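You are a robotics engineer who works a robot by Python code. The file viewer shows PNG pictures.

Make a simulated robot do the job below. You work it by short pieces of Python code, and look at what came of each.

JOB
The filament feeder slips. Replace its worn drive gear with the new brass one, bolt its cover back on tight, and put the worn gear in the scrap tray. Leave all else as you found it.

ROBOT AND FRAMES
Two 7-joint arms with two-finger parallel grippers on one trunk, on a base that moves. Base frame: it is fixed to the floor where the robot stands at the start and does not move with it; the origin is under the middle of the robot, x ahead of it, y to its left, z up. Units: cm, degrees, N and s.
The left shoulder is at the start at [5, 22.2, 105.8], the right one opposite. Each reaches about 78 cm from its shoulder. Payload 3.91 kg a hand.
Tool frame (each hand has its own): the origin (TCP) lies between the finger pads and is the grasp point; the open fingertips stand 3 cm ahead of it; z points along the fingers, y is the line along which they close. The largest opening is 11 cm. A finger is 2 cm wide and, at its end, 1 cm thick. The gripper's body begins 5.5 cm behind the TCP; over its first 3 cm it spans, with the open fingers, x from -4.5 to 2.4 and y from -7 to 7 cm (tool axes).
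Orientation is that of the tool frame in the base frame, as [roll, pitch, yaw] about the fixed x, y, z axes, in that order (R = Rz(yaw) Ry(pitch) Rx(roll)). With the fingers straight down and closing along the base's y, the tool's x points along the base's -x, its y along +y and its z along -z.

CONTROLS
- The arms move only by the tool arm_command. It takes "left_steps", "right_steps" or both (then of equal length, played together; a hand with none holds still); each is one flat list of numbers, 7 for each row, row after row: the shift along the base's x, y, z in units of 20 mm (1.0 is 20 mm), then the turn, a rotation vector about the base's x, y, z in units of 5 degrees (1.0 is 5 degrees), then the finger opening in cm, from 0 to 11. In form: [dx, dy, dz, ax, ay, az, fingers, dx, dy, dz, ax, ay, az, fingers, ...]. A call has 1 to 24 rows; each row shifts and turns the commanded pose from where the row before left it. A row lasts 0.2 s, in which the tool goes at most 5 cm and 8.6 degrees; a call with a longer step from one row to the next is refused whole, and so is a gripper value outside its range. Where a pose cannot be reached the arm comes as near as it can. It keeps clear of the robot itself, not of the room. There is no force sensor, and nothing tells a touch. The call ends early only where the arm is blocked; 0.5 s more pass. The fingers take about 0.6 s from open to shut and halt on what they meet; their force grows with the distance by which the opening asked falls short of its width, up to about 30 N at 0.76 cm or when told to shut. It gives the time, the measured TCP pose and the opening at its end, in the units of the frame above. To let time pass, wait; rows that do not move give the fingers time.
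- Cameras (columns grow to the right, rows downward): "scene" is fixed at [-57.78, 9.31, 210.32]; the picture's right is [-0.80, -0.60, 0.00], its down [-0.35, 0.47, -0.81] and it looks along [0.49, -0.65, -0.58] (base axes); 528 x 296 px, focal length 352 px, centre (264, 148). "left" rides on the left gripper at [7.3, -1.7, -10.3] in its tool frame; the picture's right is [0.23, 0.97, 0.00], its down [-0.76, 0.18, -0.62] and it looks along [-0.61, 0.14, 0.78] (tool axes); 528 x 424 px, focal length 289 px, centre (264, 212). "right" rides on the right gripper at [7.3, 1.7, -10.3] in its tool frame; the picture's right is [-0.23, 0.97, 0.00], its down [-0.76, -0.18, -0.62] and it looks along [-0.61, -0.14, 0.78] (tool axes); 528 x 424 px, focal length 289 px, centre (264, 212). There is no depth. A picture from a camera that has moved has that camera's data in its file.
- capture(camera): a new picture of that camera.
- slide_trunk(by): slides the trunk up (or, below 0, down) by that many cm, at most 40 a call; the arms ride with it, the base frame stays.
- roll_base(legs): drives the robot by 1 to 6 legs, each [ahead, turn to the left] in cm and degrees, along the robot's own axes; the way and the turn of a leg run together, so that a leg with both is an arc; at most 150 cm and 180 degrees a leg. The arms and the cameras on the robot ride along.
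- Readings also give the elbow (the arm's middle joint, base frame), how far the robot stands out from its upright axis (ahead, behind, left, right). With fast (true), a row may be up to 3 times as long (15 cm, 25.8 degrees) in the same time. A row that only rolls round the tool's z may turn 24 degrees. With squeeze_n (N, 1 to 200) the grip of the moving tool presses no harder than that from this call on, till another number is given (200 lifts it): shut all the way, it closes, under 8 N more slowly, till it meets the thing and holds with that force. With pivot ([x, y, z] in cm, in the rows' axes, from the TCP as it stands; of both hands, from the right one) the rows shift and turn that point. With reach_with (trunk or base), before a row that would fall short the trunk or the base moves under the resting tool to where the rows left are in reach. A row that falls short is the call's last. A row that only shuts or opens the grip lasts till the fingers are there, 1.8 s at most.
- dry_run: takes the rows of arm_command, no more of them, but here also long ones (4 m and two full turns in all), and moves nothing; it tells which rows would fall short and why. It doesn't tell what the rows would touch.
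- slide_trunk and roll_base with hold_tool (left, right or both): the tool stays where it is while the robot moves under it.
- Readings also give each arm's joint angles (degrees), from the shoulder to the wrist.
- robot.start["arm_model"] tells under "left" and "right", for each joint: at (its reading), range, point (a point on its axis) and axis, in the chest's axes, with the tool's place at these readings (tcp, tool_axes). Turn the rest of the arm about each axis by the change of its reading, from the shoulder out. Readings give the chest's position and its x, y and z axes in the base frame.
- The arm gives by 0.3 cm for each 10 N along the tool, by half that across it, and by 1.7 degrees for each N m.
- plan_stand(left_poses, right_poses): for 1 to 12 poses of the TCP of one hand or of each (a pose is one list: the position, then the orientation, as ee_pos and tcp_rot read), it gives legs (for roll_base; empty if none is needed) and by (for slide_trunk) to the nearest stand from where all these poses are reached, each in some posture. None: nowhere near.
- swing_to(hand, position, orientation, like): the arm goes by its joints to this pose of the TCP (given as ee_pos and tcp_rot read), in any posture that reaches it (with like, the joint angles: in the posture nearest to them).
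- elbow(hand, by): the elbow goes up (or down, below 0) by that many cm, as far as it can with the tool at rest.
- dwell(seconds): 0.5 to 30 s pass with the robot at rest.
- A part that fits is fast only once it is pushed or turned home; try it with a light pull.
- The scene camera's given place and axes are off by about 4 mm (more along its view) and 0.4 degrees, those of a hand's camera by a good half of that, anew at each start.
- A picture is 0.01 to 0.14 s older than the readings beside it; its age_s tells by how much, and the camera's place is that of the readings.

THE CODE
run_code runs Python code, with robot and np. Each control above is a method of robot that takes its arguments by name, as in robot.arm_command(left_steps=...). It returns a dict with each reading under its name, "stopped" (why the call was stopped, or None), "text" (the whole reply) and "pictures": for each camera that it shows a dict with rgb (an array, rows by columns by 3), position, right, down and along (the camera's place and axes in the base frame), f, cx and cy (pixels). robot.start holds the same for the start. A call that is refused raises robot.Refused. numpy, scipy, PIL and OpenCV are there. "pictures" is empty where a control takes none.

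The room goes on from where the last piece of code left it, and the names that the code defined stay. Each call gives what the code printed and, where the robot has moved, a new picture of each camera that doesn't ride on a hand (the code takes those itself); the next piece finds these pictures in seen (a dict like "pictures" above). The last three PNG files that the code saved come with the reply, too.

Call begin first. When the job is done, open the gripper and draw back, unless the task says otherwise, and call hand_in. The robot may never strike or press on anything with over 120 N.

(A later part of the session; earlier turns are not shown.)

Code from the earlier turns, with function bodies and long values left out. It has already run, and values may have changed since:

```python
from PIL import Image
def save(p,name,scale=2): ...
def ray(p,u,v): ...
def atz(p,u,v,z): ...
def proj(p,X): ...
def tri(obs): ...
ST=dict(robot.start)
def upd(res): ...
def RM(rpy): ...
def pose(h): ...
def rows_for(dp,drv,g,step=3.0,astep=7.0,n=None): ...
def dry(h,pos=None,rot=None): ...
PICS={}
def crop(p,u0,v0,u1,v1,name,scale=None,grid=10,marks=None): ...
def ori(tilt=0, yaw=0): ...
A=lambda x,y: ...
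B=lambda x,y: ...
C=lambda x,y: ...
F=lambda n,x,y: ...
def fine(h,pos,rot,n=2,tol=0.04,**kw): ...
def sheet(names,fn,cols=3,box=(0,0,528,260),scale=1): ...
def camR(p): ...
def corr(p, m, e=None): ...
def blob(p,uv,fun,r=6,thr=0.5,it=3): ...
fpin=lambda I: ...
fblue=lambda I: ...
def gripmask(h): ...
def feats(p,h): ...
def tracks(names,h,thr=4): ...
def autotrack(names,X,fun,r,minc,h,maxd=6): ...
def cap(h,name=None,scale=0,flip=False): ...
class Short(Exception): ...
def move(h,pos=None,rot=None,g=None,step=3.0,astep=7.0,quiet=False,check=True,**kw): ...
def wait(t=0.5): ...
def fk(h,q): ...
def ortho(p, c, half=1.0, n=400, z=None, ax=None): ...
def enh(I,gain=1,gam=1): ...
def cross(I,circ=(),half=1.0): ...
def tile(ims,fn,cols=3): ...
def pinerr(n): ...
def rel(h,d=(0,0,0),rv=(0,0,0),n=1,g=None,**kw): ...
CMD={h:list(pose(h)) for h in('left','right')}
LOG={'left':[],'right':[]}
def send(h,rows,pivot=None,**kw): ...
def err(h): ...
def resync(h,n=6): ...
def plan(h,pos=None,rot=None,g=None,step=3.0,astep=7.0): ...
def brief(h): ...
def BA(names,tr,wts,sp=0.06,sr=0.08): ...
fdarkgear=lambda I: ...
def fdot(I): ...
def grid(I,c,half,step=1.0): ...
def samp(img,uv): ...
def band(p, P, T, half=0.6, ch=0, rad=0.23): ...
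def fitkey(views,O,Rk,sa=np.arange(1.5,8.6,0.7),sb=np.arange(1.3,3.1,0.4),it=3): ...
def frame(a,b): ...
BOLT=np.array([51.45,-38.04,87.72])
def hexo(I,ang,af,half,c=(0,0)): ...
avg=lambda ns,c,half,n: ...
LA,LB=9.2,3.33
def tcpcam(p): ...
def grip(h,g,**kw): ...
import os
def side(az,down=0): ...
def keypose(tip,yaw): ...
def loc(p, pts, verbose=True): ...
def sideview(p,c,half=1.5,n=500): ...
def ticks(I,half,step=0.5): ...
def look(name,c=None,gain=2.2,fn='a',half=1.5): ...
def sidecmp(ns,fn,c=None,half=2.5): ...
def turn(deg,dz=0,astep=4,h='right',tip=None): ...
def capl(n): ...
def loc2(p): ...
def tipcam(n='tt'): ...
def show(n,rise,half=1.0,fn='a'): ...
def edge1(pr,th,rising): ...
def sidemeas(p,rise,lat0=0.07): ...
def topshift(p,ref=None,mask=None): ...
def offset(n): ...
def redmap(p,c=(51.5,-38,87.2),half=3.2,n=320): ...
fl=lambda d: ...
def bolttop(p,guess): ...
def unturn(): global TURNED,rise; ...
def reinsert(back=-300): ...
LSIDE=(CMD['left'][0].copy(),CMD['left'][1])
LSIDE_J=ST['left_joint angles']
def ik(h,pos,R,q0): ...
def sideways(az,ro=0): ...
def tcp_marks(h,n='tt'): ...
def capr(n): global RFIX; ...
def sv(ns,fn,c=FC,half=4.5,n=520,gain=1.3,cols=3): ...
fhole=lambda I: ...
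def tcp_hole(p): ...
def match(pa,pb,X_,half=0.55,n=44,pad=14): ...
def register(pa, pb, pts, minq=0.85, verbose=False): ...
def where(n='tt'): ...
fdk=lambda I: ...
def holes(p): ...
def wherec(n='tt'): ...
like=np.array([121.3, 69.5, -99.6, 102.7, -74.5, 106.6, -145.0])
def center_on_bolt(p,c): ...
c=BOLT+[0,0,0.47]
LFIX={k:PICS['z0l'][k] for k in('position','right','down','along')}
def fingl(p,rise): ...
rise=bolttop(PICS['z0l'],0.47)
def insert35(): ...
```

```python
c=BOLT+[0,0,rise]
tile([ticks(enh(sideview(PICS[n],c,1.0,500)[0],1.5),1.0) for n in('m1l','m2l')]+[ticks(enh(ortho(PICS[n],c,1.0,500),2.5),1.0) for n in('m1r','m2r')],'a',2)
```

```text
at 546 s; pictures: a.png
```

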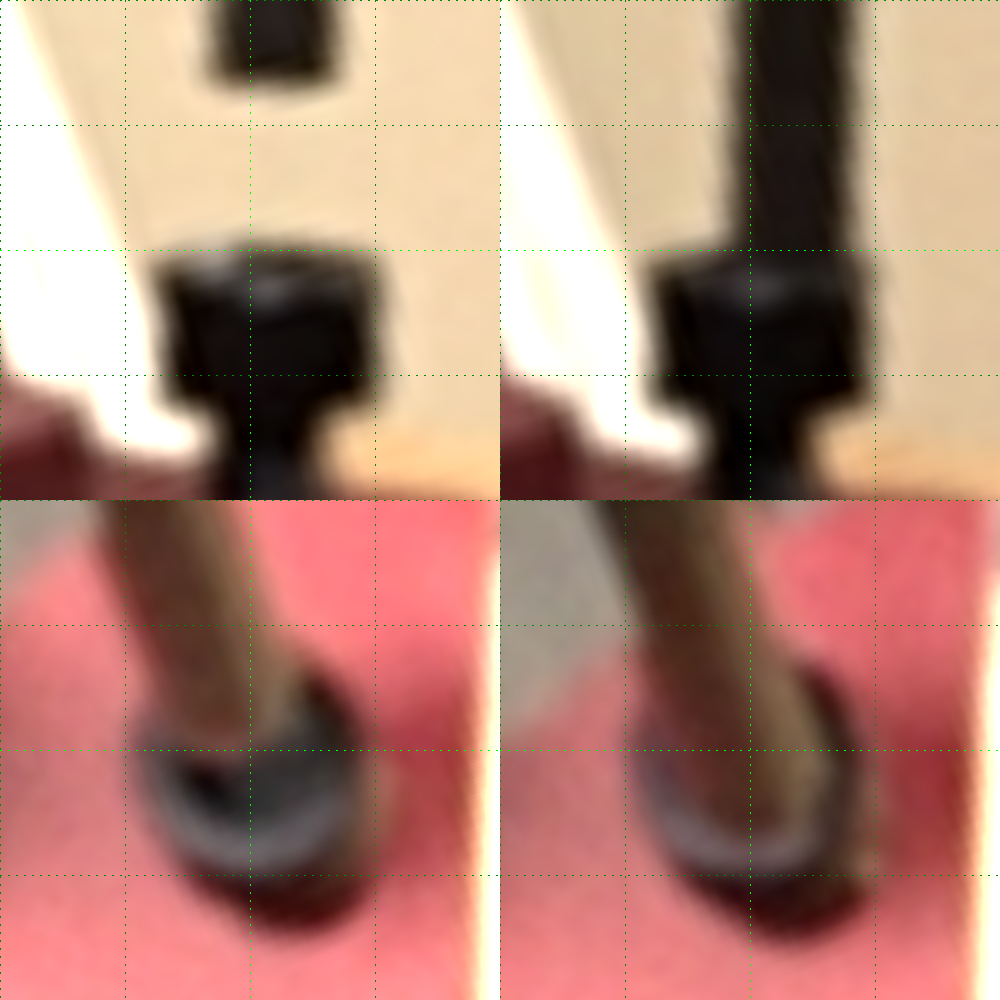

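```python
def insert35():
    for attempt in range(3):
        for k in range(7):
            t,nm=tipcam('m1r'); o=t[:2]-[-0.02,0]; pl=capl('m1l'); sm,ex=sidemeas(pl,rise)
            o=o+ex[:2]*(sm['lat']-0.005-o@ex[:2])*0.85
            gap=fingl(pl,rise)-rise-2.056      # height above the rim
            print(' offset',o,nm,'lat %.3f gap %.2f'%(sm['lat'],gap))
            if not(np.linalg.norm(o)<0.5 and -0.1<gap<1.3): raise Short('far')
            if np.linalg.norm(o)<0.055 and gap<0.3: break
            dz=0.18-gap if (gap>0.28 or gap<0.08) else 0
            rel('right',(-o[0],-o[1],dz),n=2 if dz else 1); wait()
        rel('right',(0,0,-(gap+0.42)),n=3); wait()
        d=fingl(capl('m2l'),rise)-rise; print(' seat',round(float(d),3),tipcam('m2r')[0],err('right').round(2))
        if d<1.83: return
        rel('right',(0,0,0.6),n=2); wait()
    raise Short('not seated')
rel('right',(0,0,0.7),n=2); wait()
insert35()
c=BOLT+[0,0,rise]
tile([ticks(enh(sideview(PICS[n],c,1.0,500)[0],1.5),1.0) for n in('m1l','m2l')]+[ticks(enh(ortho(PICS[n],c,1.0,500),2.5),1.0) for n in('m1r','m2r')],'a',2)
```

```text
offset [-0.143 -0.038] 3 lat 0.156 gap 0.12
 offset [-0.002 -0.05 ] 3 lat 0.046 gap 0.13
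 seat 1.715 [0.062 0.006 0.159] [-0.19  0.    0.2  -0.25  0.19  0.  ]
at 549 s; pictures: scene, a.png
```

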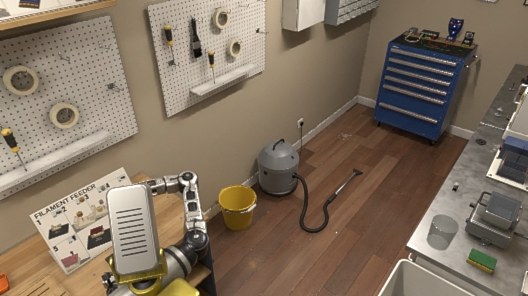

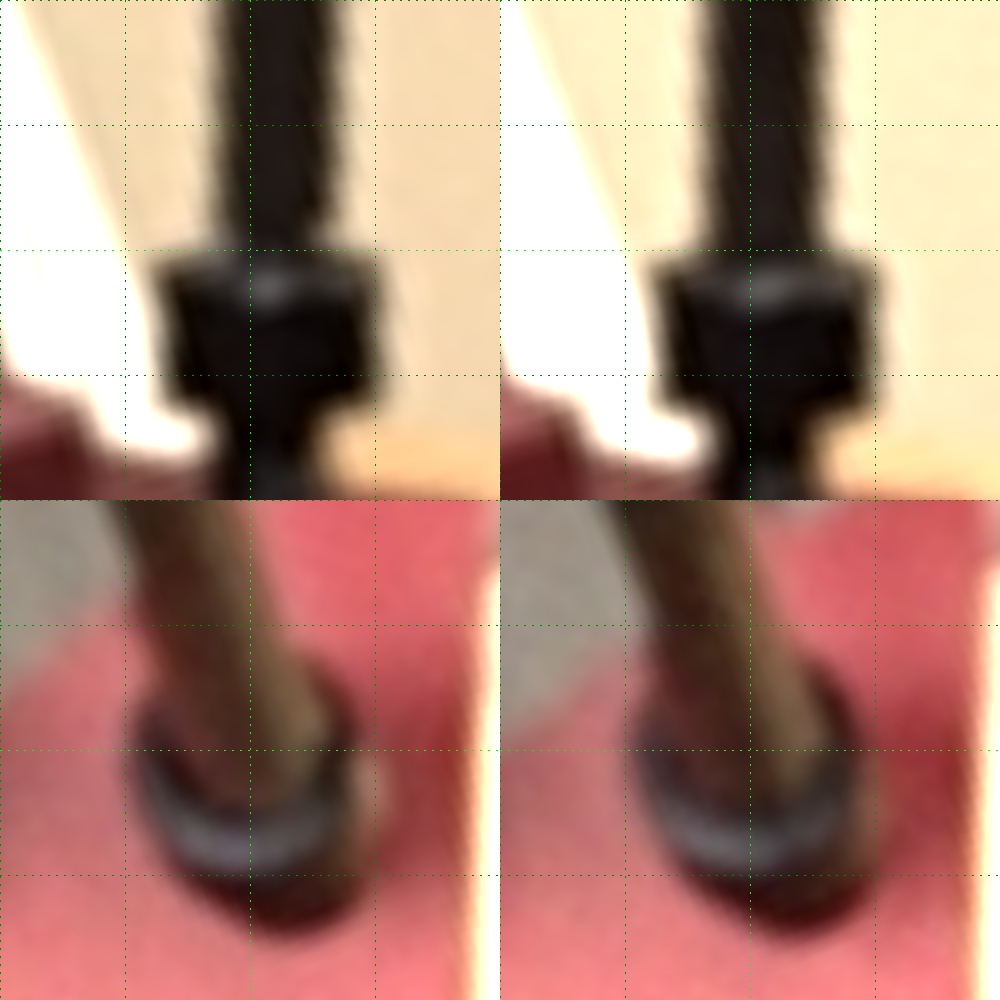

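```python
TURNIN=0
for k in range(3):
    turn(-101,dz=-0.028,astep=6); wait(); brief('right'); print(bolttop(capl('z%d'%(k+1)),rise-0.03*k))
    if ST['right_opening']>0.52 or abs(err('right')[5])>1.5: break
tile([ticks(enh(sideview(PICS[n],BOLT,1.2,400)[0],1.5),1.2) for n in('m2l','z1','z2','z3')],'a',4)
```

```text
right [51.71, -38.62, 93.03] [-179.8, 0.0, 114.1] open 0.44 err [-0.11 -0.1  -0.   -0.08  0.18  0.1 ] J [107.2, 44.2, -99.8, 104.5, -77.4, 89.2, -54.6] t 553.6
0.44894668
right [50.75, -38.24, 93.07] [179.9, 0.5, 12.7] open 0.44 err [-0.29 -0.11  0.07 -0.21  0.47 -0.3 ] J [112.4, 43.2, -106.7, 106.4, -74.4, 85.1, 47.7] t 558.1
0.3995467
right [51.46, -37.42, 93.03] [179.8, 0.4, -88.2] open 0.44 err [-0.11  0.01  0.05  0.39  0.21 -0.2 ] J [118.3, 40.0, -114.5, 104.8, -70.1, 79.7, 146.9] t 562.4
0.39235064
at 562 s; pictures: scene, a.png
```

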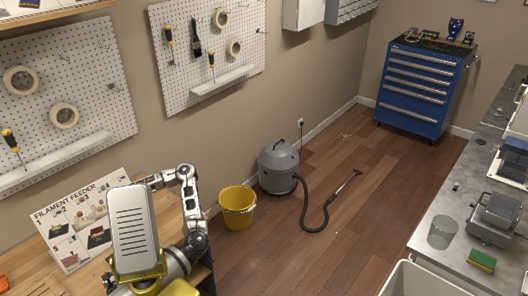

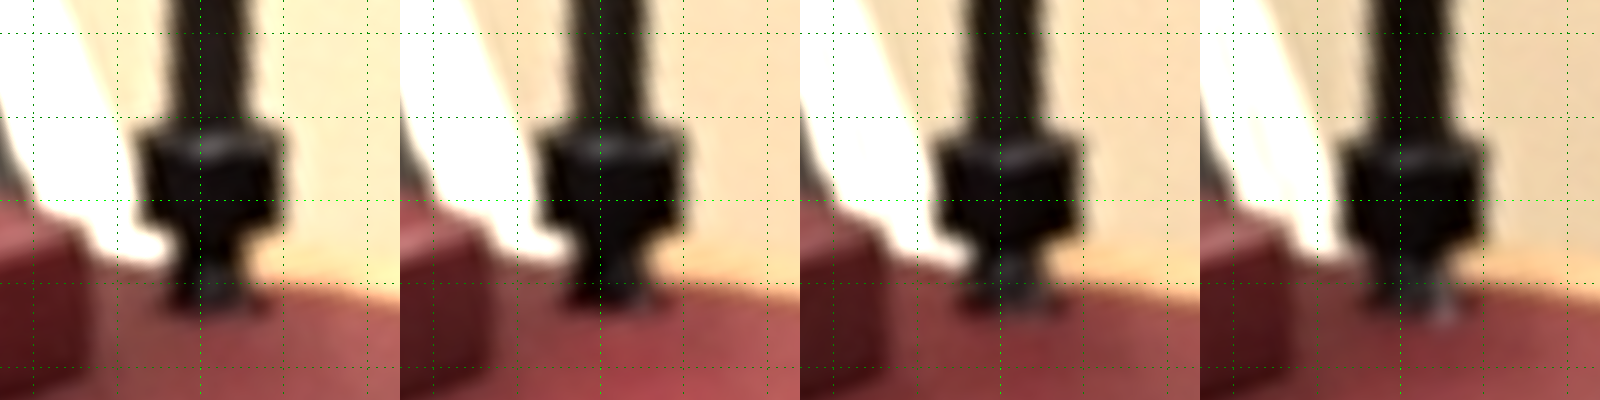

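```python
def rewind():
    global rise,TURNIN
    turn(3); TURNIN+=300
    rel('right',(0,0,1.05),n=3); wait()
    rise=bolttop(capl('n%d'%TURNIN),rise-0.08); print('turned in',TURNIN,'rise',round(rise,3))
    turn(300,astep=8); wait()
def stroke_in():
    for k in range(3):
        turn(-101,dz=-0.028,astep=6)
        if ST['right_opening']>0.5 or abs(err('right')[5])>1.2: brief('right'); raise Short('resistance')
    brief('right')
for s__ in range(3):
    rewind(); insert35(); stroke_in()
print(bolttop(capl('z4'),rise-0.08))
tile([ticks(enh(sideview(PICS[n],BOLT,1.2,400)[0],1.5),1.2) for n in('n300','n600','n900','z4')],'a',4)
```

```text
turned in 300 rise 0.387
 offset [ 0.001 -0.022] 3 lat 0.018 gap 0.86
 offset [ 0.103 -0.057] 3 lat -0.044 gap 0.10
 offset [0.044 0.036] 3 lat -0.041 gap 0.09
 offset [-0.028 -0.055] 3 lat 0.061 gap 0.08
 offset [-0.042 -0.048] 3 lat 0.067 gap 0.22
 offset [-0.027  0.114] 3 lat -0.034 gap 0.20
 offset [ 0.077 -0.029] 3 lat -0.038 gap 0.32
 seat 1.709 [-0.004 -0.038  0.162] [ 0.02 -0.02  0.47 -0.21 -0.39 -0.3 ]
right [51.36, -37.48, 92.89] [-179.5, -0.1, -88.1] open 0.44 err [-0.08 -0.11  0.41 -0.08 -0.5  -0.1 ] J [116.6, 40.6, -112.0, 105.6, -72.2, 81.1, 148.2] t 593.7
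turned in 600 rise 0.307
 offset [-0.072 -0.018] 3 lat 0.078 gap 0.44
 offset [-0.022 -0.009] 3 lat 0.029 gap 0.16
 seat 1.696 [ 0.05   0.047 -0.063] [-0.1   0.03  0.37 -0.39 -0.15 -0.3 ]
right [51.44, -37.47, 92.87] [179.9, -0.1, -88.0] open 0.44 err [-0.08 -0.12  0.26 -0.1   0.1  -0.  ] J [115.1, 40.9, -110.5, 105.0, -72.5, 82.1, 147.8] t 618.1
turned in 900 rise 0.228
 offset [0.07  0.037] 3 lat -0.069 gap 0.77
 offset [-0.024 -0.048] 3 lat 0.053 gap 0.11
 seat 1.69 [ 0.044  0.006 -0.116] [-0.05 -0.14  0.31 -0.08 -0.42 -0.6 ]
right [51.37, -37.49, 92.9] [-179.7, 0.2, -88.3] open 0.44 err [-0.08 -0.1   0.43  0.21 -0.29 -0.3 ] J [111.9, 42.1, -106.4, 105.6, -74.9, 84.1, 149.1] t 643.4
0.14302632
at 643 s; pictures: scene, a.png
```

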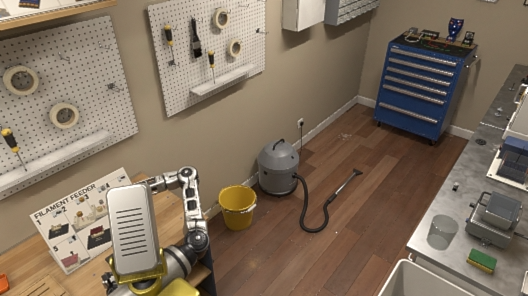

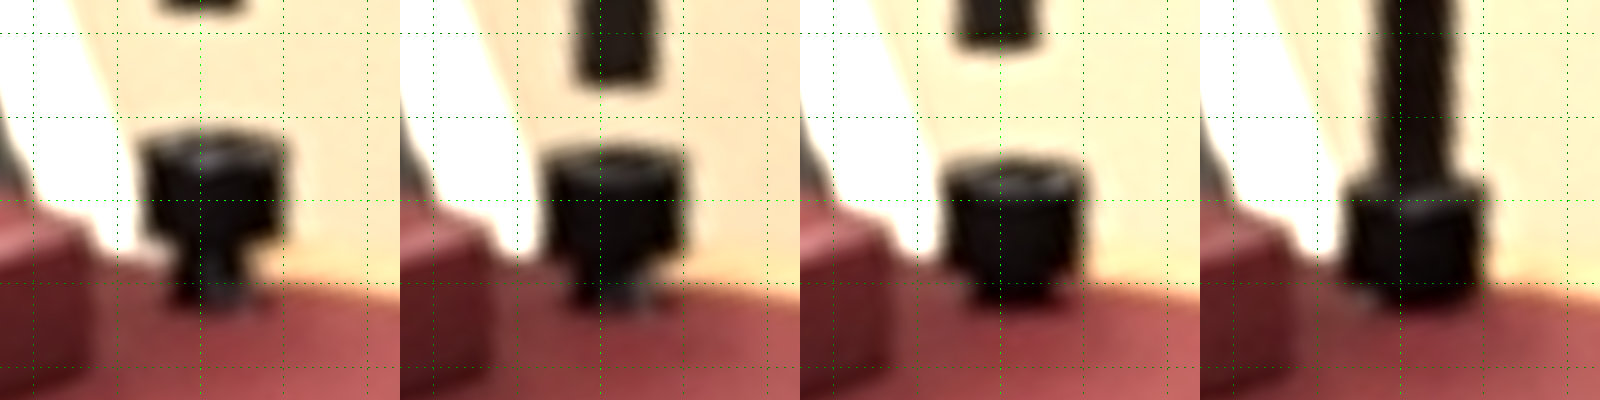

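```python
rewind(); insert35(); stroke_in()
rewind(); insert35()
def yawnow(): return ((ST['right_tcp_rot'][2]-180+300)%360)-300
for k in range(8):
    turn(-20,dz=-0.005,astep=5); print(round(yawnow(),1),'lag',err('right')[5].round(2),'open',ST['right_opening'],'top',round(float(bolttop(capl('tt'),rise-0.03)),3))
    if ST['right_opening']>0.46 or abs(err('right')[5])>0.8: break
brief('right')
```

```text
turned in 1200 rise 0.144
 offset [-0.005 -0.042] 3 lat 0.033 gap 0.81
 offset [ 0.003 -0.051] 3 lat 0.026 gap 0.12
 seat 1.688 [ 0.03  -0.005 -0.168] [ 0.07 -0.11  0.43 -0.   -0.   -0.6 ]
right [51.42, -37.55, 92.66] [-179.9, 0.1, -88.3] open 0.44 err [-0.03 -0.2   0.39  0.1  -0.1  -0.3 ] J [110.2, 42.2, -104.4, 105.4, -75.9, 85.5, 149.4] t 668.5
turned in 1500 rise 0.077
 offset [-0.082 -0.02 ] 3 lat 0.082 gap 0.73
 offset [0.008 0.025] 3 lat -0.024 gap 0.18
 seat 1.685 [ 0.015 -0.007 -0.241] [-0.03 -0.1   0.53 -0.2   0.11 -0.7 ]
14.5 lag -0.5 open 0.44 top 0.07
-5.3 lag -0.3 open 0.44 top 0.062
-25.6 lag -0.6 open 0.44 top 0.056
-45.7 lag -0.7 open 0.44 top 0.051
-65.8 lag -0.8 open 0.44 top 0.065
right [51.69, -38.54, 92.6] [-179.5, 0.4, 114.2] open 0.44 err [-0.1  -0.13  0.45 -0.57  0.29 -0.8 ] J [101.0, 44.2, -92.8, 104.6, -81.2, 93.4, -53.4] t 688.1
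at 688 s; pictures: scene
```

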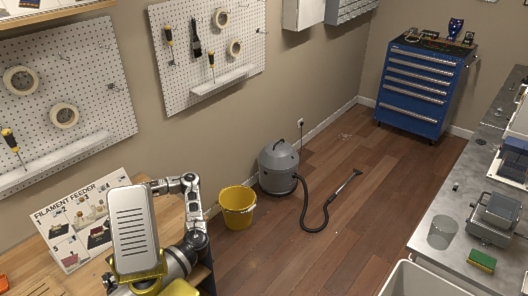

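```python
def jsum(): return ST['right_joint angles'][6]
for k in range(19):
    turn(-10,dz=-0.002,astep=3.4); print(round(yawnow(),1),'lag',err('right')[5].round(2),'open',ST['right_opening'],'top',round(float(bolttop(capl('f%d'%k),0.04)),3),err('right')[:5].round(2))
    if ST['right_opening']>0.455 or err('right')[5]>0.05: break
brief('right')
tile([ticks(enh(sideview(PICS[n],BOLT,1.2,400)[0],1.5),1.2) for n in('i3l','f0','f%d'%k)],'a',3)
```

```text
-75.4 lag -0.4 open 0.44 top 0.065 [-0.09 -0.14  0.62 -0.3   0.34]
-85.6 lag -0.6 open 0.44 top 0.03 [-0.15 -0.23  0.56 -0.12  0.19]
-95.4 lag -0.4 open 0.44 top 0.031 [-0.15 -0.13  0.51 -0.47  0.34]
-105.4 lag -0.4 open 0.44 top 0.032 [-0.19 -0.13  0.5  -0.41  0.01]
-115.6 lag -0.6 open 0.44 top 0.003 [-0.09 -0.33  0.6   0.08  0.4 ]
-125.2 lag -0.2 open 0.44 top -0.004 [-0.13 -0.12  0.54 -0.38  0.15]
-135.7 lag -0.7 open 0.44 top 0.024 [-0.18 -0.12  0.5  -0.35  0.36]
-145.6 lag -0.6 open 0.44 top 0.003 [-0.2  -0.17  0.49 -0.4   0.58]
-155.4 lag -0.4 open 0.44 top -0.001 [-0.1  -0.27  0.36 -0.12  0.5 ]
-165.2 lag -0.2 open 0.44 top -0.007 [-0.15 -0.15  0.43 -0.01  0.82]
-175.3 lag -0.3 open 0.44 top 0.001 [-0.16 -0.14  0.59 -0.14  0.49]
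-185.3 lag -0.3 open 0.44 top 0.003 [-0.12 -0.    0.56 -0.15  0.52]
-195.7 lag -0.7 open 0.44 top -0.003 [-0.17 -0.11  0.4   0.27  0.24]
-205.4 lag -0.4 open 0.44 top -0.003 [-0.15 -0.19  0.59 -0.04 -0.09]
-215.4 lag -0.4 open 0.44 top 0.016 [-0.24  0.02  0.57  0.12  0.16]
-225.3 lag -0.3 open 0.44 top 0.008 [-0.25 -0.22  0.46  0.   -0.  ]
-235.1 lag -0.1 open 0.44 top -0.002 [-0.11 -0.07  0.48  0.13  0.34]
-245.3 lag -0.3 open 0.44 top -0.007 [-0.26 -0.12  0.53  0.4   0.08]
-255.3 lag -0.3 open 0.44 top -0.002 [-0.12 -0.03  0.46  0.12 -0.07]
right [51.29, -37.38, 92.57] [-179.9, 0.1, -75.3] open 0.44 err [-0.12 -0.03  0.46  0.12 -0.07 -0.3 ] J [108.0, 42.7, -101.3, 105.5, -77.1, 87.4, 136.8] t 705.9
at 706 s; pictures: scene, a.png
```

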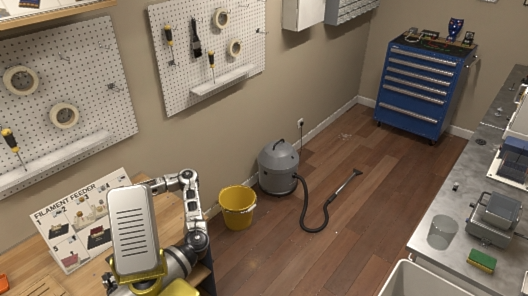

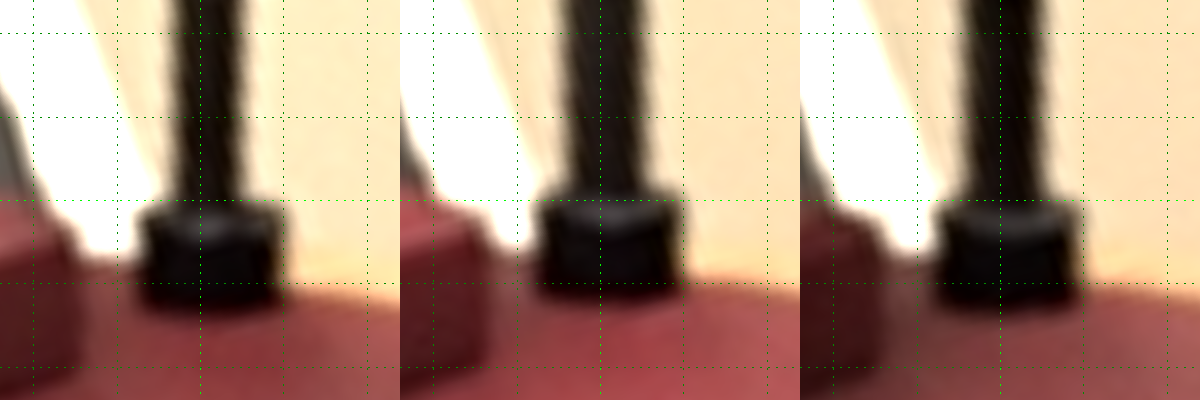

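```python
for k in range(7):
    turn(-4,astep=2); wait(); print(round(yawnow(),1),'lag',err('right')[5].round(2),'open',ST['right_opening'],'top',round(float(bolttop(capl('f%d'%k),0.04)),3),err('right')[:5].round(2),ST['right_joint angles'][6])
    if ST['right_opening']>0.455 or err('right')[5]>0.3: break
brief('right')
cap('right','fr')
tile([ticks(enh(sideview(PICS[n],BOLT+[0,0,1.2],2.5,500)[0],1.5),2.5) for n in('m2l','f%d'%k)],'a',2)
```

```text
-259.4 lag -0.4 open 0.44 top -0.003 [-0.12 -0.05  0.48 -0.   -0.  ] 140.8
-263.5 lag -0.5 open 0.44 top -0.005 [-0.11 -0.05  0.48  0.08  0.21] 144.7
-267.3 lag -0.3 open 0.44 top -0.007 [-0.26 -0.07  0.56  0.19  0.11] 148.5
-271.5 lag -0.5 open 0.44 top 0.004 [-0.27 -0.08  0.56 -0.   -0.1 ] 152.5
-275.2 lag -0.2 open 0.44 top 0.002 [-0.07 -0.19  0.59  0.08 -0.21] 156.2
-279.4 lag -0.4 open 0.44 top 0.009 [-0.07 -0.18  0.59  0.2  -0.03] 160.3
-283.3 lag -0.3 open 0.44 top 0.008 [-0.08 -0.1   0.56 -0.02 -0.1 ] 164.2
right [51.6, -37.44, 92.67] [-179.9, 0.0, -103.3] open 0.44 err [-0.08 -0.1   0.56 -0.02 -0.1  -0.3 ] J [109.8, 42.1, -103.8, 104.9, -76.1, 86.0, 164.2] t 714.2
at 714 s; pictures: scene, a.png
```

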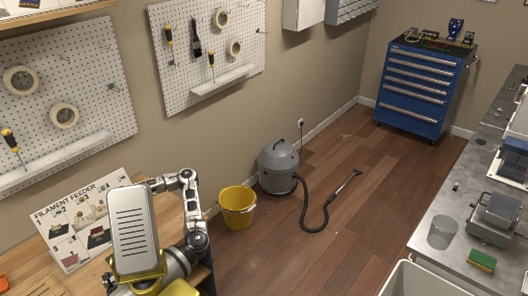

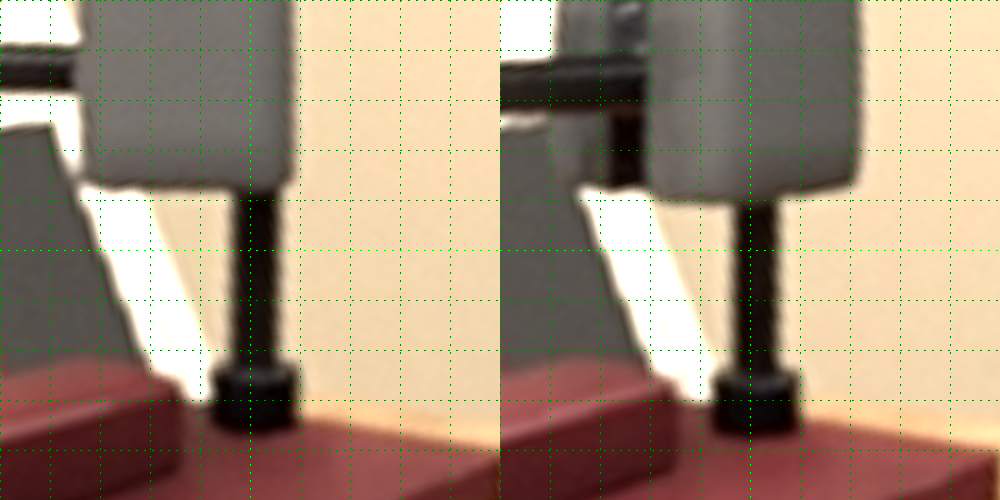

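```python
turn(4); rel('right',(0,0,1.4),n=3); wait()
turn(300,astep=8); wait(); brief('right')
print(bolttop(capl('n1800'),0.0))
HOV=(CMD['right'][0].copy(),CMD['right'][1])
# look straight into the socket from nearer
move('right',HOV[0]+[3.5,1.5,-0.3],HOV[1],step=1.5); wait(); PICS['hx']=loc2(cap('right','hx')); capl('n1801'); print(bolttop(PICS['n1801'],0.0))
tile([ticks(enh(sideview(PICS[n],BOLT,1.0,500)[0],1.5),1.0,0.25) for n in('i0l','n1801')]+[ticks(enh(ortho(PICS['hx'],BOLT,0.7,500),3.5),0.7)],'a',3)
```

```text
right [51.88, -37.73, 93.83] [-179.9, 0.2, -159.6] open 0.44 err [-0.21 -0.04  0.32 -0.02 -0.22 -0.6 ] J [96.5, 43.0, -85.6, 103.8, -83.5, 97.4, -138.7] t 725.2
0.0039879438
right [55.51, -36.33, 93.69] [-179.9, 0.2, -159.6] open 0.44 err [-0.08 -0.14  0.48 -0.02 -0.22 -0.6 ] J [95.9, 36.8, -86.1, 93.8, -85.0, 97.1, -142.6] t 726.3
0.0010588523
at 727 s; pictures: scene, a.png
```

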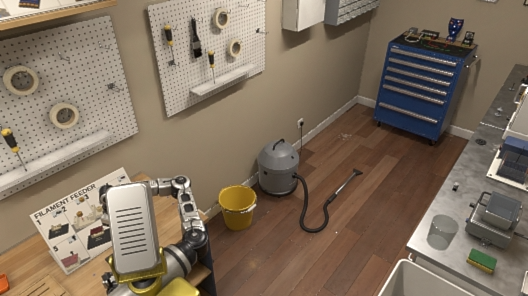

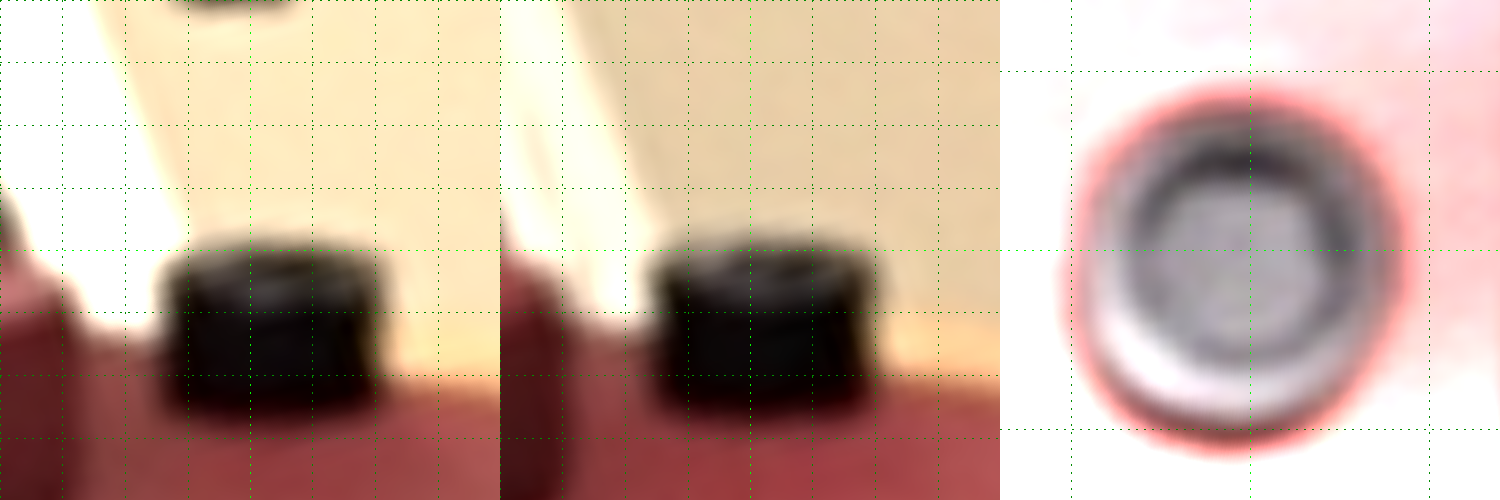

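```python
rise=0.0
move('right',HOV[0]+[0,0,-0.3],HOV[1],step=1.5); turn(4); wait()
insert35()
def lag():
    p=cap('right'); R=tcpcam(p)[1]; return 0.5*((R*CMD['right'][1].inv()).as_rotvec(degrees=True)[2]+err('right')[5])
base=lag(); print(base)
for k in range(22):
    turn(-4,astep=2); wait(); lg=lag(); print(round(yawnow(),1),'lag %.2f'%lg,'open',ST['right_opening'],'top',round(float(bolttop(capl('f%d'%k),0.04)),3),err('right')[:5].round(2))
    if ST['right_opening']>0.455 or lg>0.1: break
```

```text
right [51.78, -37.87, 93.66] [-179.9, 0.3, -159.7] open 0.44 err [-0.31 -0.18  0.45  0.01 -0.32 -0.7 ] J [95.8, 43.2, -85.2, 104.2, -84.0, 97.4, -138.4] t 727.7
 offset [-0.046  0.009] 3 lat 0.037 gap 0.72
 offset [0.109 0.02 ] 3 lat -0.105 gap 0.24
 offset [-0.035  0.061] 3 lat -0.000 gap 0.23
 offset [-0.037  0.059] 3 lat 0.002 gap 0.23
 offset [ 0.053 -0.071] 3 lat -0.012 gap 0.24
 offset [ 0.041 -0.061] 3 lat -0.007 gap 0.23
 offset [0.007 0.021] 3 lat -0.010 gap 0.22
 seat 1.7 [-0.021 -0.052 -0.239] [ 0.03 -0.18  0.61 -0.06 -0.36 -0.8 ]
-0.7337989987065371
20.6 lag -0.43 open 0.44 top 0.003 [ 0.02 -0.17  0.61 -0.27 -0.42]
16.6 lag -0.43 open 0.44 top 0.009 [ 0.03 -0.05  0.63 -0.01 -0.32]
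12.7 lag -0.31 open 0.44 top 0.011 [ 0.02 -0.05  0.63 -0.11 -0.43]
8.5 lag -0.51 open 0.44 top 0.011 [-0.08 -0.04  0.54 -0.35 -0.36]
4.7 lag -0.29 open 0.44 top 0.013 [ 0.01 -0.08  0.68  0.03 -0.4 ]
0.5 lag -0.47 open 0.44 top 0.014 [ 0.03 -0.05  0.68 -0.4  -0.11]
-3.4 lag -0.43 open 0.44 top 0.001 [ 0.04 -0.04  0.68 -0.49  0.13]
-7.2 lag -0.25 open 0.44 top 0.012 [-0.15 -0.13  0.71 -0.41 -0.05]
-11.6 lag -0.64 open 0.44 top 0.008 [-0.13 -0.15  0.5  -0.45 -0.22]
-15.3 lag -0.36 open 0.44 top 0.008 [-0.12 -0.15  0.5  -0.51  0.03]
-19.4 lag -0.44 open 0.44 top 0.003 [ 0.03 -0.15  0.67 -0.54 -0.02]
-23.0 lag -0.07 open 0.44 top 0.003 [-0.1  -0.09  0.61 -0.25 -0.33]
-27.2 lag -0.16 open 0.44 top 0.003 [-0.07 -0.07  0.6  -0.49  0.14]
-31.3 lag -0.30 open 0.44 top 0.007 [-0.03 -0.13  0.6  -0.34  0.21]
-35.2 lag -0.18 open 0.45 top 0.003 [-0.03 -0.15  0.6  -0.14 -0.02]
-39.1 lag -0.02 open 0.45 top 0.005 [-0.03 -0.04  0.63 -0.58  0.08]
-43.1 lag -0.16 open 0.45 top 0.007 [-0.04 -0.03  0.63 -0.71 -0.02]
-47.1 lag -0.10 open 0.45 top 0.003 [-0.14 -0.23  0.46 -0.41  0.3 ]
-51.0 lag 0.03 open 0.45 top -0.001 [-0.15 -0.22  0.46 -0.41  0.18]
-55.4 lag -0.32 open 0.45 top 0.006 [-0.1  -0.2   0.6  -0.3  -0.09]
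-59.2 lag -0.25 open 0.45 top -0.001 [-0.08 -0.2   0.59 -0.38  0.24]
-63.5 lag -0.44 open 0.45 top 0.005 [-0.1  -0.24  0.59 -0.4   0.13]
at 761 s; pictures: scene
```

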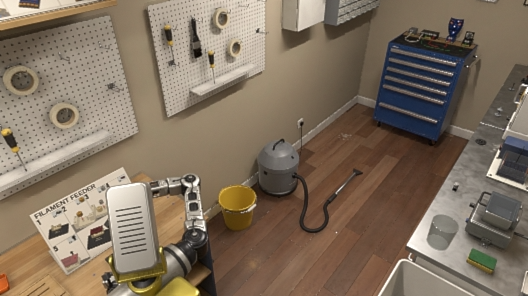

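```python
for k in range(3):
    turn(3,astep=3); wait(); print(round(yawnow(),1),'lag %.2f'%lag(),'open',ST['right_opening'])
rel('right',(0,0,1.4),n=3); wait(); brief('right'); print('free lag',lag())
HOV=(CMD['right'][0].copy(),CMD['right'][1])
def hexlook(name):
    a=-CMD['right'][1].apply([1,0,0])
    move('right',HOV[0]+a*5,step=1.5,quiet=True); move('right',HOV[0]+a*5+[0,0,-4.2],step=1.2,quiet=True); wait()
    PICS[name]=loc2(cap('right',name)); capl(name+'l')
    move('right',HOV[0]+a*5,step=1.5,quiet=True); move('right',HOV[0],step=1.5,quiet=True)
    print('top',bolttop(PICS[name+'l'],0))
hexlook('hx2')
tile([ticks(enh(sideview(PICS[n],BOLT,1.0,500)[0],1.5),1.0,0.25) for n in('n1801','hx2l')]+[ticks(enh(ortho(PICS['hx2'],BOLT,0.7,500),3.5),0.7)],'a',3)
```

```text
-60.5 lag -0.57 open 0.44
-57.7 lag -0.71 open 0.44
-54.7 lag -0.76 open 0.44
right [51.73, -38.47, 94.04] [-179.8, 0.1, 125.3] open 0.44 err [-0.07 -0.09  0.62 -0.2   0.1  -0.7 ] J [97.1, 44.1, -86.6, 104.2, -82.9, 97.2, -64.2] t 765.7
free lag -0.6925648665386264
top -0.043250285
at 771 s; pictures: scene, a.png
```

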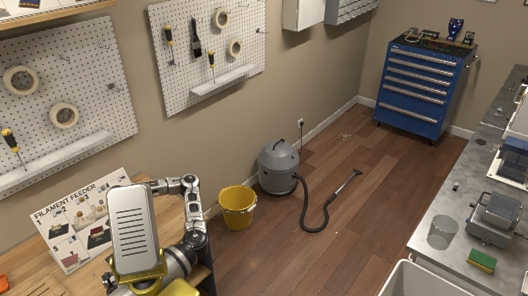

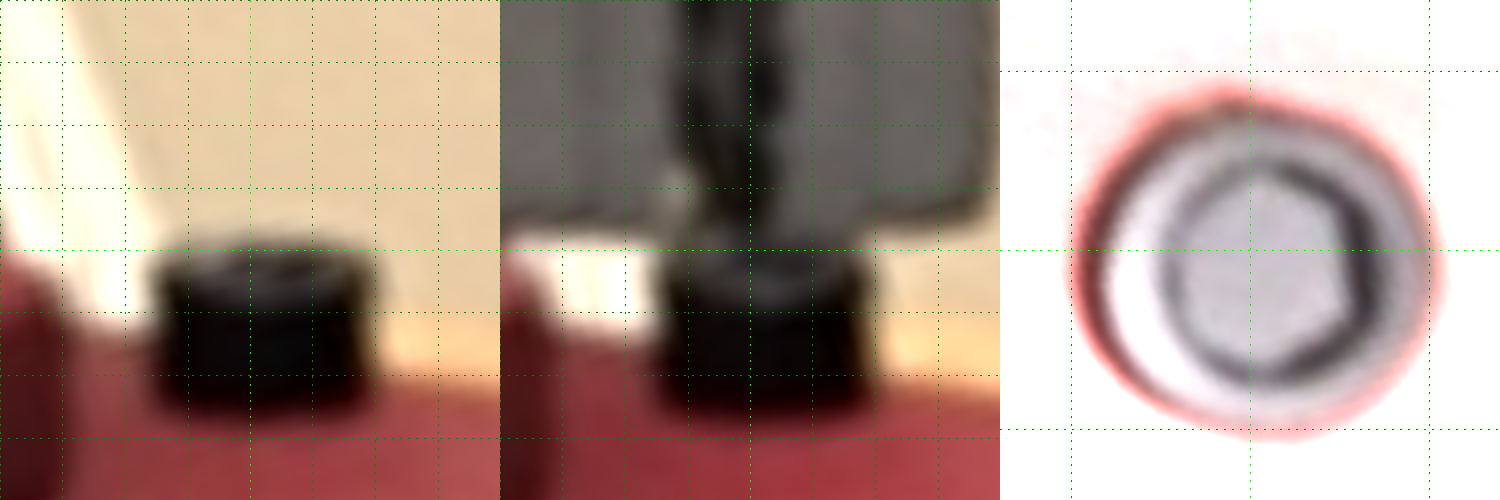

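```python
move('right',HOV[0]+[0,0,-0.3],HOV[1],step=1.5); turn(60,astep=8); wait(); brief('right')
def fingl(p,rise):
    I,ex=sideview(p,BOLT+[0,0,1.5],2.5,500); G=I[...,0]; r0=int(250-(rise+0.8-1.5)*100); col=G[r0::-1,250-55:250-45].mean(1)
    return 1.5+(250-(r0+1-edge1(col,min(col[0],200)*0.8,False)))/100
rise=0.0; insert35()
print(lag())
for k in range(16):
    turn(-3,astep=1.5); wait(); lg=lag(); print(round(yawnow(),1),'lag %.2f'%lg,'open',ST['right_opening'],'top',round(float(bolttop(capl('f%d'%k),0.04)),3),err('right')[:5].round(2))
    if ST['right_opening']>0.475 or lg>0.4: break
```

```text
right [51.76, -38.49, 93.7] [-179.7, 0.1, 125.3] open 0.44 err [-0.04 -0.11  0.58 -0.26  0.19 -0.7 ] J [97.3, 44.0, -86.3, 104.0, -82.7, 97.6, -64.2] t 771.3
right [52.03, -37.81, 93.52] [-179.8, 0.0, -174.6] open 0.44 err [-0.    0.05  0.4  -0.2  -0.02 -0.6 ] J [95.3, 42.8, -84.2, 103.5, -84.1, 98.4, -123.7] t 773.9
 offset [-0.003  0.115] 3 lat -0.060 gap 0.67
 offset [-0.085 -0.031] 3 lat 0.089 gap 0.21
 offset [ 0.058 -0.057] 3 lat -0.017 gap 0.20
 offset [-0.004  0.056] 3 lat -0.009 gap 0.17
 offset [-0.03  -0.107] 3 lat 0.088 gap 0.18
 offset [-0.008  0.031] 3 lat -0.009 gap 0.15
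 seat 1.702 [ 0.027  0.001 -0.327] [-0.02 -0.18  0.55 -0.31  0.07 -0.6 ]
-0.6605165197899376
2.3 lag -0.72 open 0.44 top -0.006 [-0.02 -0.18  0.55 -0.5   0.08]
-0.3 lag -0.31 open 0.44 top 0.006 [-0.05 -0.02  0.66 -0.3  -0.3 ]
-3.2 lag -0.28 open 0.45 top 0.006 [-0.02 -0.04  0.66 -0.3  -0.08]
-6.0 lag -0.02 open 0.45 top 0.002 [ 0.13 -0.2   0.61 -0.29  0.13]
-9.2 lag -0.18 open 0.45 top 0.001 [ 0.13 -0.22  0.61 -0.28  0.15]
-12.5 lag -0.51 open 0.45 top 0.004 [-0.19 -0.21  0.7  -0.53 -0.09]
-15.7 lag -0.72 open 0.47 top 0.01 [-0.19 -0.21  0.7  -0.44 -0.09]
-18.4 lag -0.38 open 0.47 top 0.004 [-0.02 -0.22  0.63 -0.35 -0.1 ]
-21.4 lag -0.48 open 0.47 top 0.007 [-0.02 -0.23  0.63 -0.22 -0.02]
-24.4 lag -0.46 open 0.45 top 0.001 [-0.02 -0.24  0.59 -0.26 -0.1 ]
-27.5 lag -0.49 open 0.48 top -0.004 [-0.02 -0.25  0.59 -0.05 -0.09]
at 793 s; pictures: scene
```

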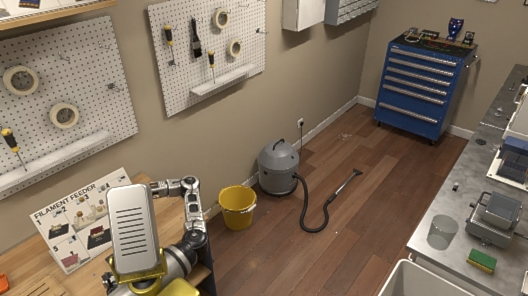

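```python
tile([ticks(enh(sideview(PICS[n],BOLT+[0,0,1.5],2.5,500)[0],1.5),2.5) for n in('m2l','f4','f10')],'a',3)
print(tipcam('fr')); crop('fr',200,90,320,220,'b',scale=6)
print([round(float(fingl(PICS[n],0)),3) for n in ['m2l']+['f%d'%k for k in range(11)]])
print([round(float(sidemeas(PICS[n],0)[0]['lat']),3) for n in ['m2l']+['f%d'%k for k in range(11)]])
save(PICS['f10'],'c.png',2)
```

```text
(array([ 0.021, -0.001, -0.325]), 2)
b origin 200 90 scale 6
[1.702, 1.695, 1.71, 1.715, 1.714, 1.713, 1.721, 1.733, 1.743, 1.75, 1.75, 1.739]
[-0.035, -0.044, -0.015, -0.018, -0.027, -0.014, -0.024, -0.017, -0.017, -0.017, -0.028, -0.017]
at 793 s; pictures: a.png, b.png, c.png
```

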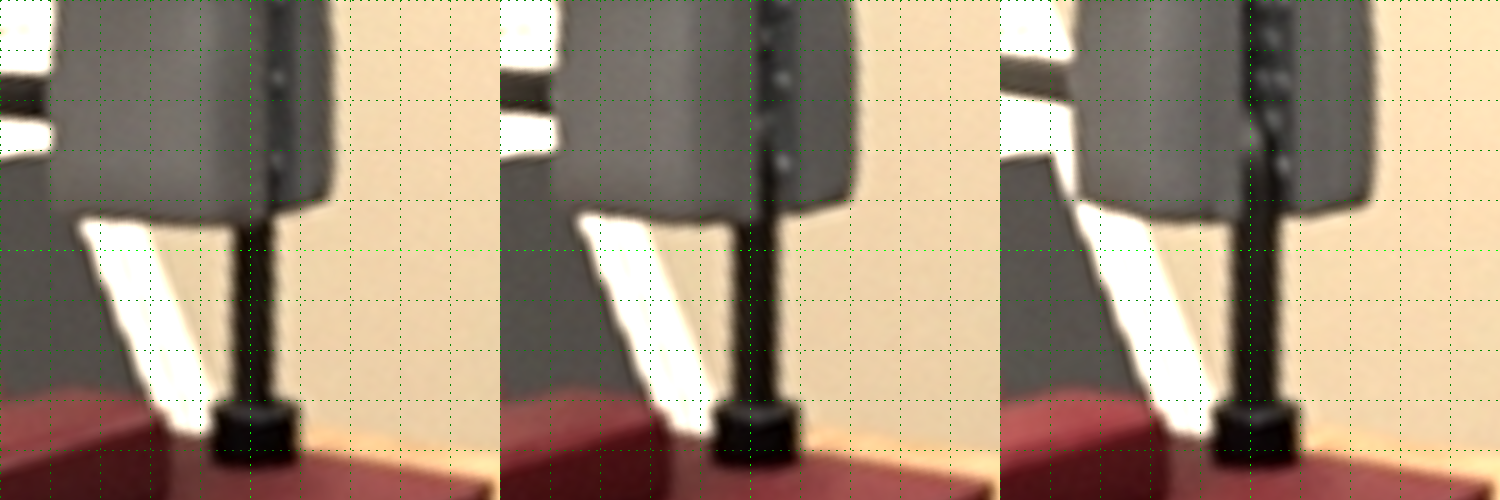

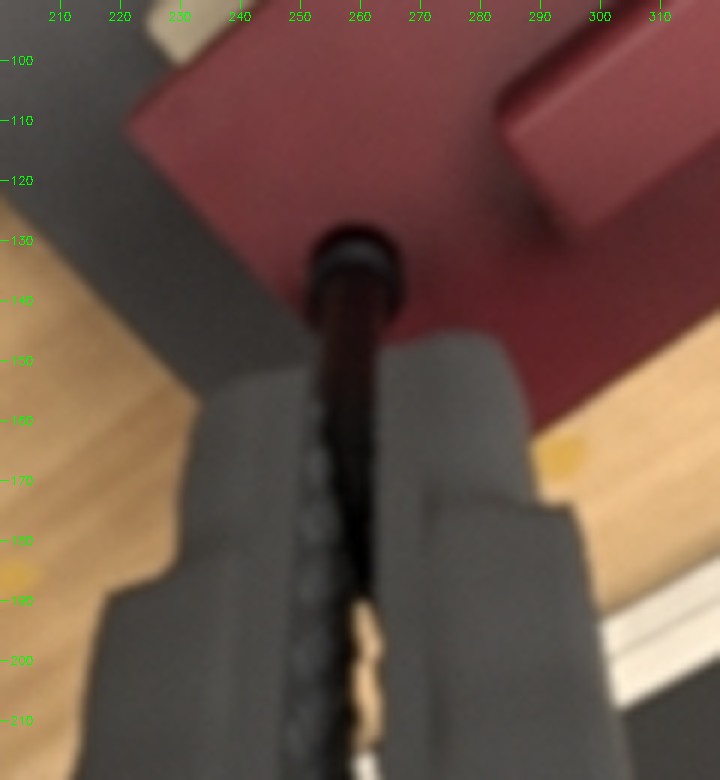

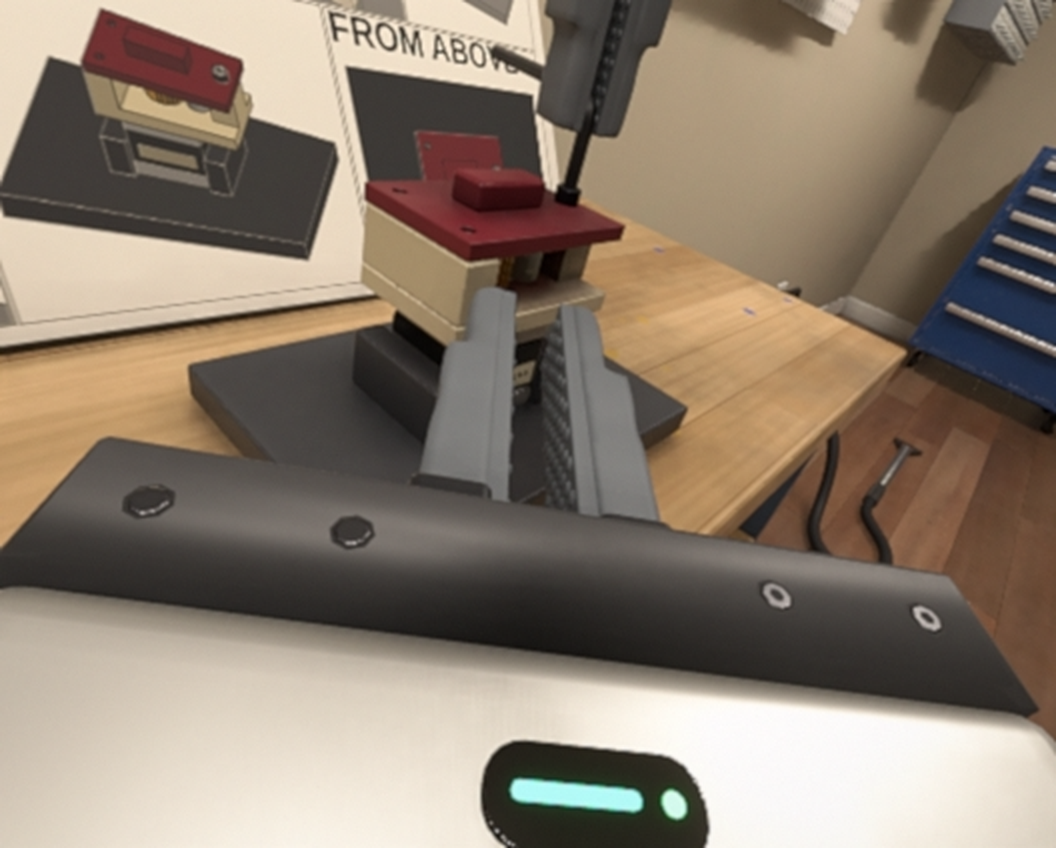

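```python
ims=[]
for n in ['m2l','f1','f3','f5','f7','f10']:
    p=PICS[n]; y_=((p['other']['right_tcp_rot'][2]-180+300)%360)-300
    a=lambda yy:np.array([np.cos(np.radians(yy)),np.sin(np.radians(yy)),0])
    O=BOLT+[-0.06,-0.04,2.99]
    uv=proj(p,O+LA*a(y_)); u,v=int(uv[0]),int(uv[1])
    crop(p,u-25,0,u+35,50,'t',scale=8,marks=[O+LA*a(y_+d) for d in(0,5,10)]); ims.append(np.array(Image.open('t.png'))); print(n,y_,p['other']['right_opening'])
os.remove('t.png'); tile(ims,'a',3)
```

```text
t origin 175 0 scale 8
m2l 5.399999999999977 0.44
t origin 184 0 scale 8
f1 -0.30000000000001137 0.44
t origin 193 0 scale 8
f3 -6.0 0.45
t origin 203 0 scale 8
f5 -12.5 0.45
t origin 213 0 scale 8
f7 -18.399999999999977 0.47
t origin 228 0 scale 8
f10 -27.5 0.48
at 793 s; pictures: a.png
```

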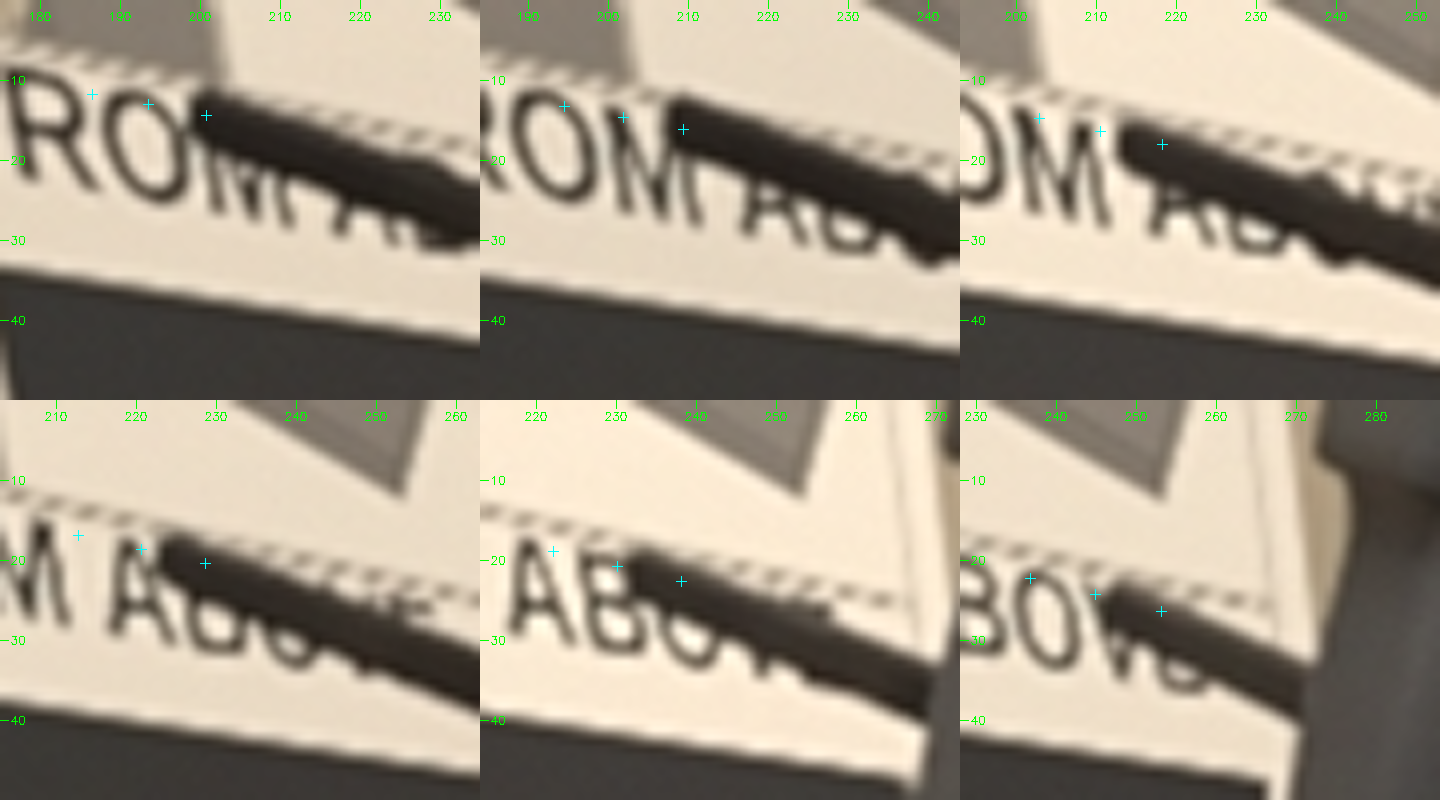

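```python
ims=[]
L0FIX={k:PICS['i3l'][k] for k in('position','right','down','along')}
for n in ['i2l','i3l','i4l','i5l','i6l','j0']:
    p=dict(PICS[n]); p.update(L0FIX); y_=((p['other']['right_tcp_rot'][2]-180+300)%360)-300
    O=BOLT+[-0.06,-0.04,2.97]
    uv=proj(p,O+LA*a(y_)); u,v=int(uv[0]),max(int(uv[1]),25); u=min(u,495)
    crop(p,u-30,v-25,u+30,v+25,'t',scale=8,marks=[O+LA*a(y_+d) for d in(-4,-2,0,2)]); ims.append(np.array(Image.open('t.png'))); print(n,y_,p['other']['right_opening'])
os.remove('t.png'); tile(ims,'a',3)
```

```text
t origin 262 41 scale 8
i2l -234.8 0.44
t origin 262 41 scale 8
i3l -234.8 0.44
t origin 284 47 scale 8
i4l -229.0 0.44
t origin 305 53 scale 8
i5l -223.1 0.44
t origin 393 69 scale 8
i6l -187.1 0.44
t origin 389 56 scale 8
j0 -138.9 0.44
at 793 s; pictures: a.png
```

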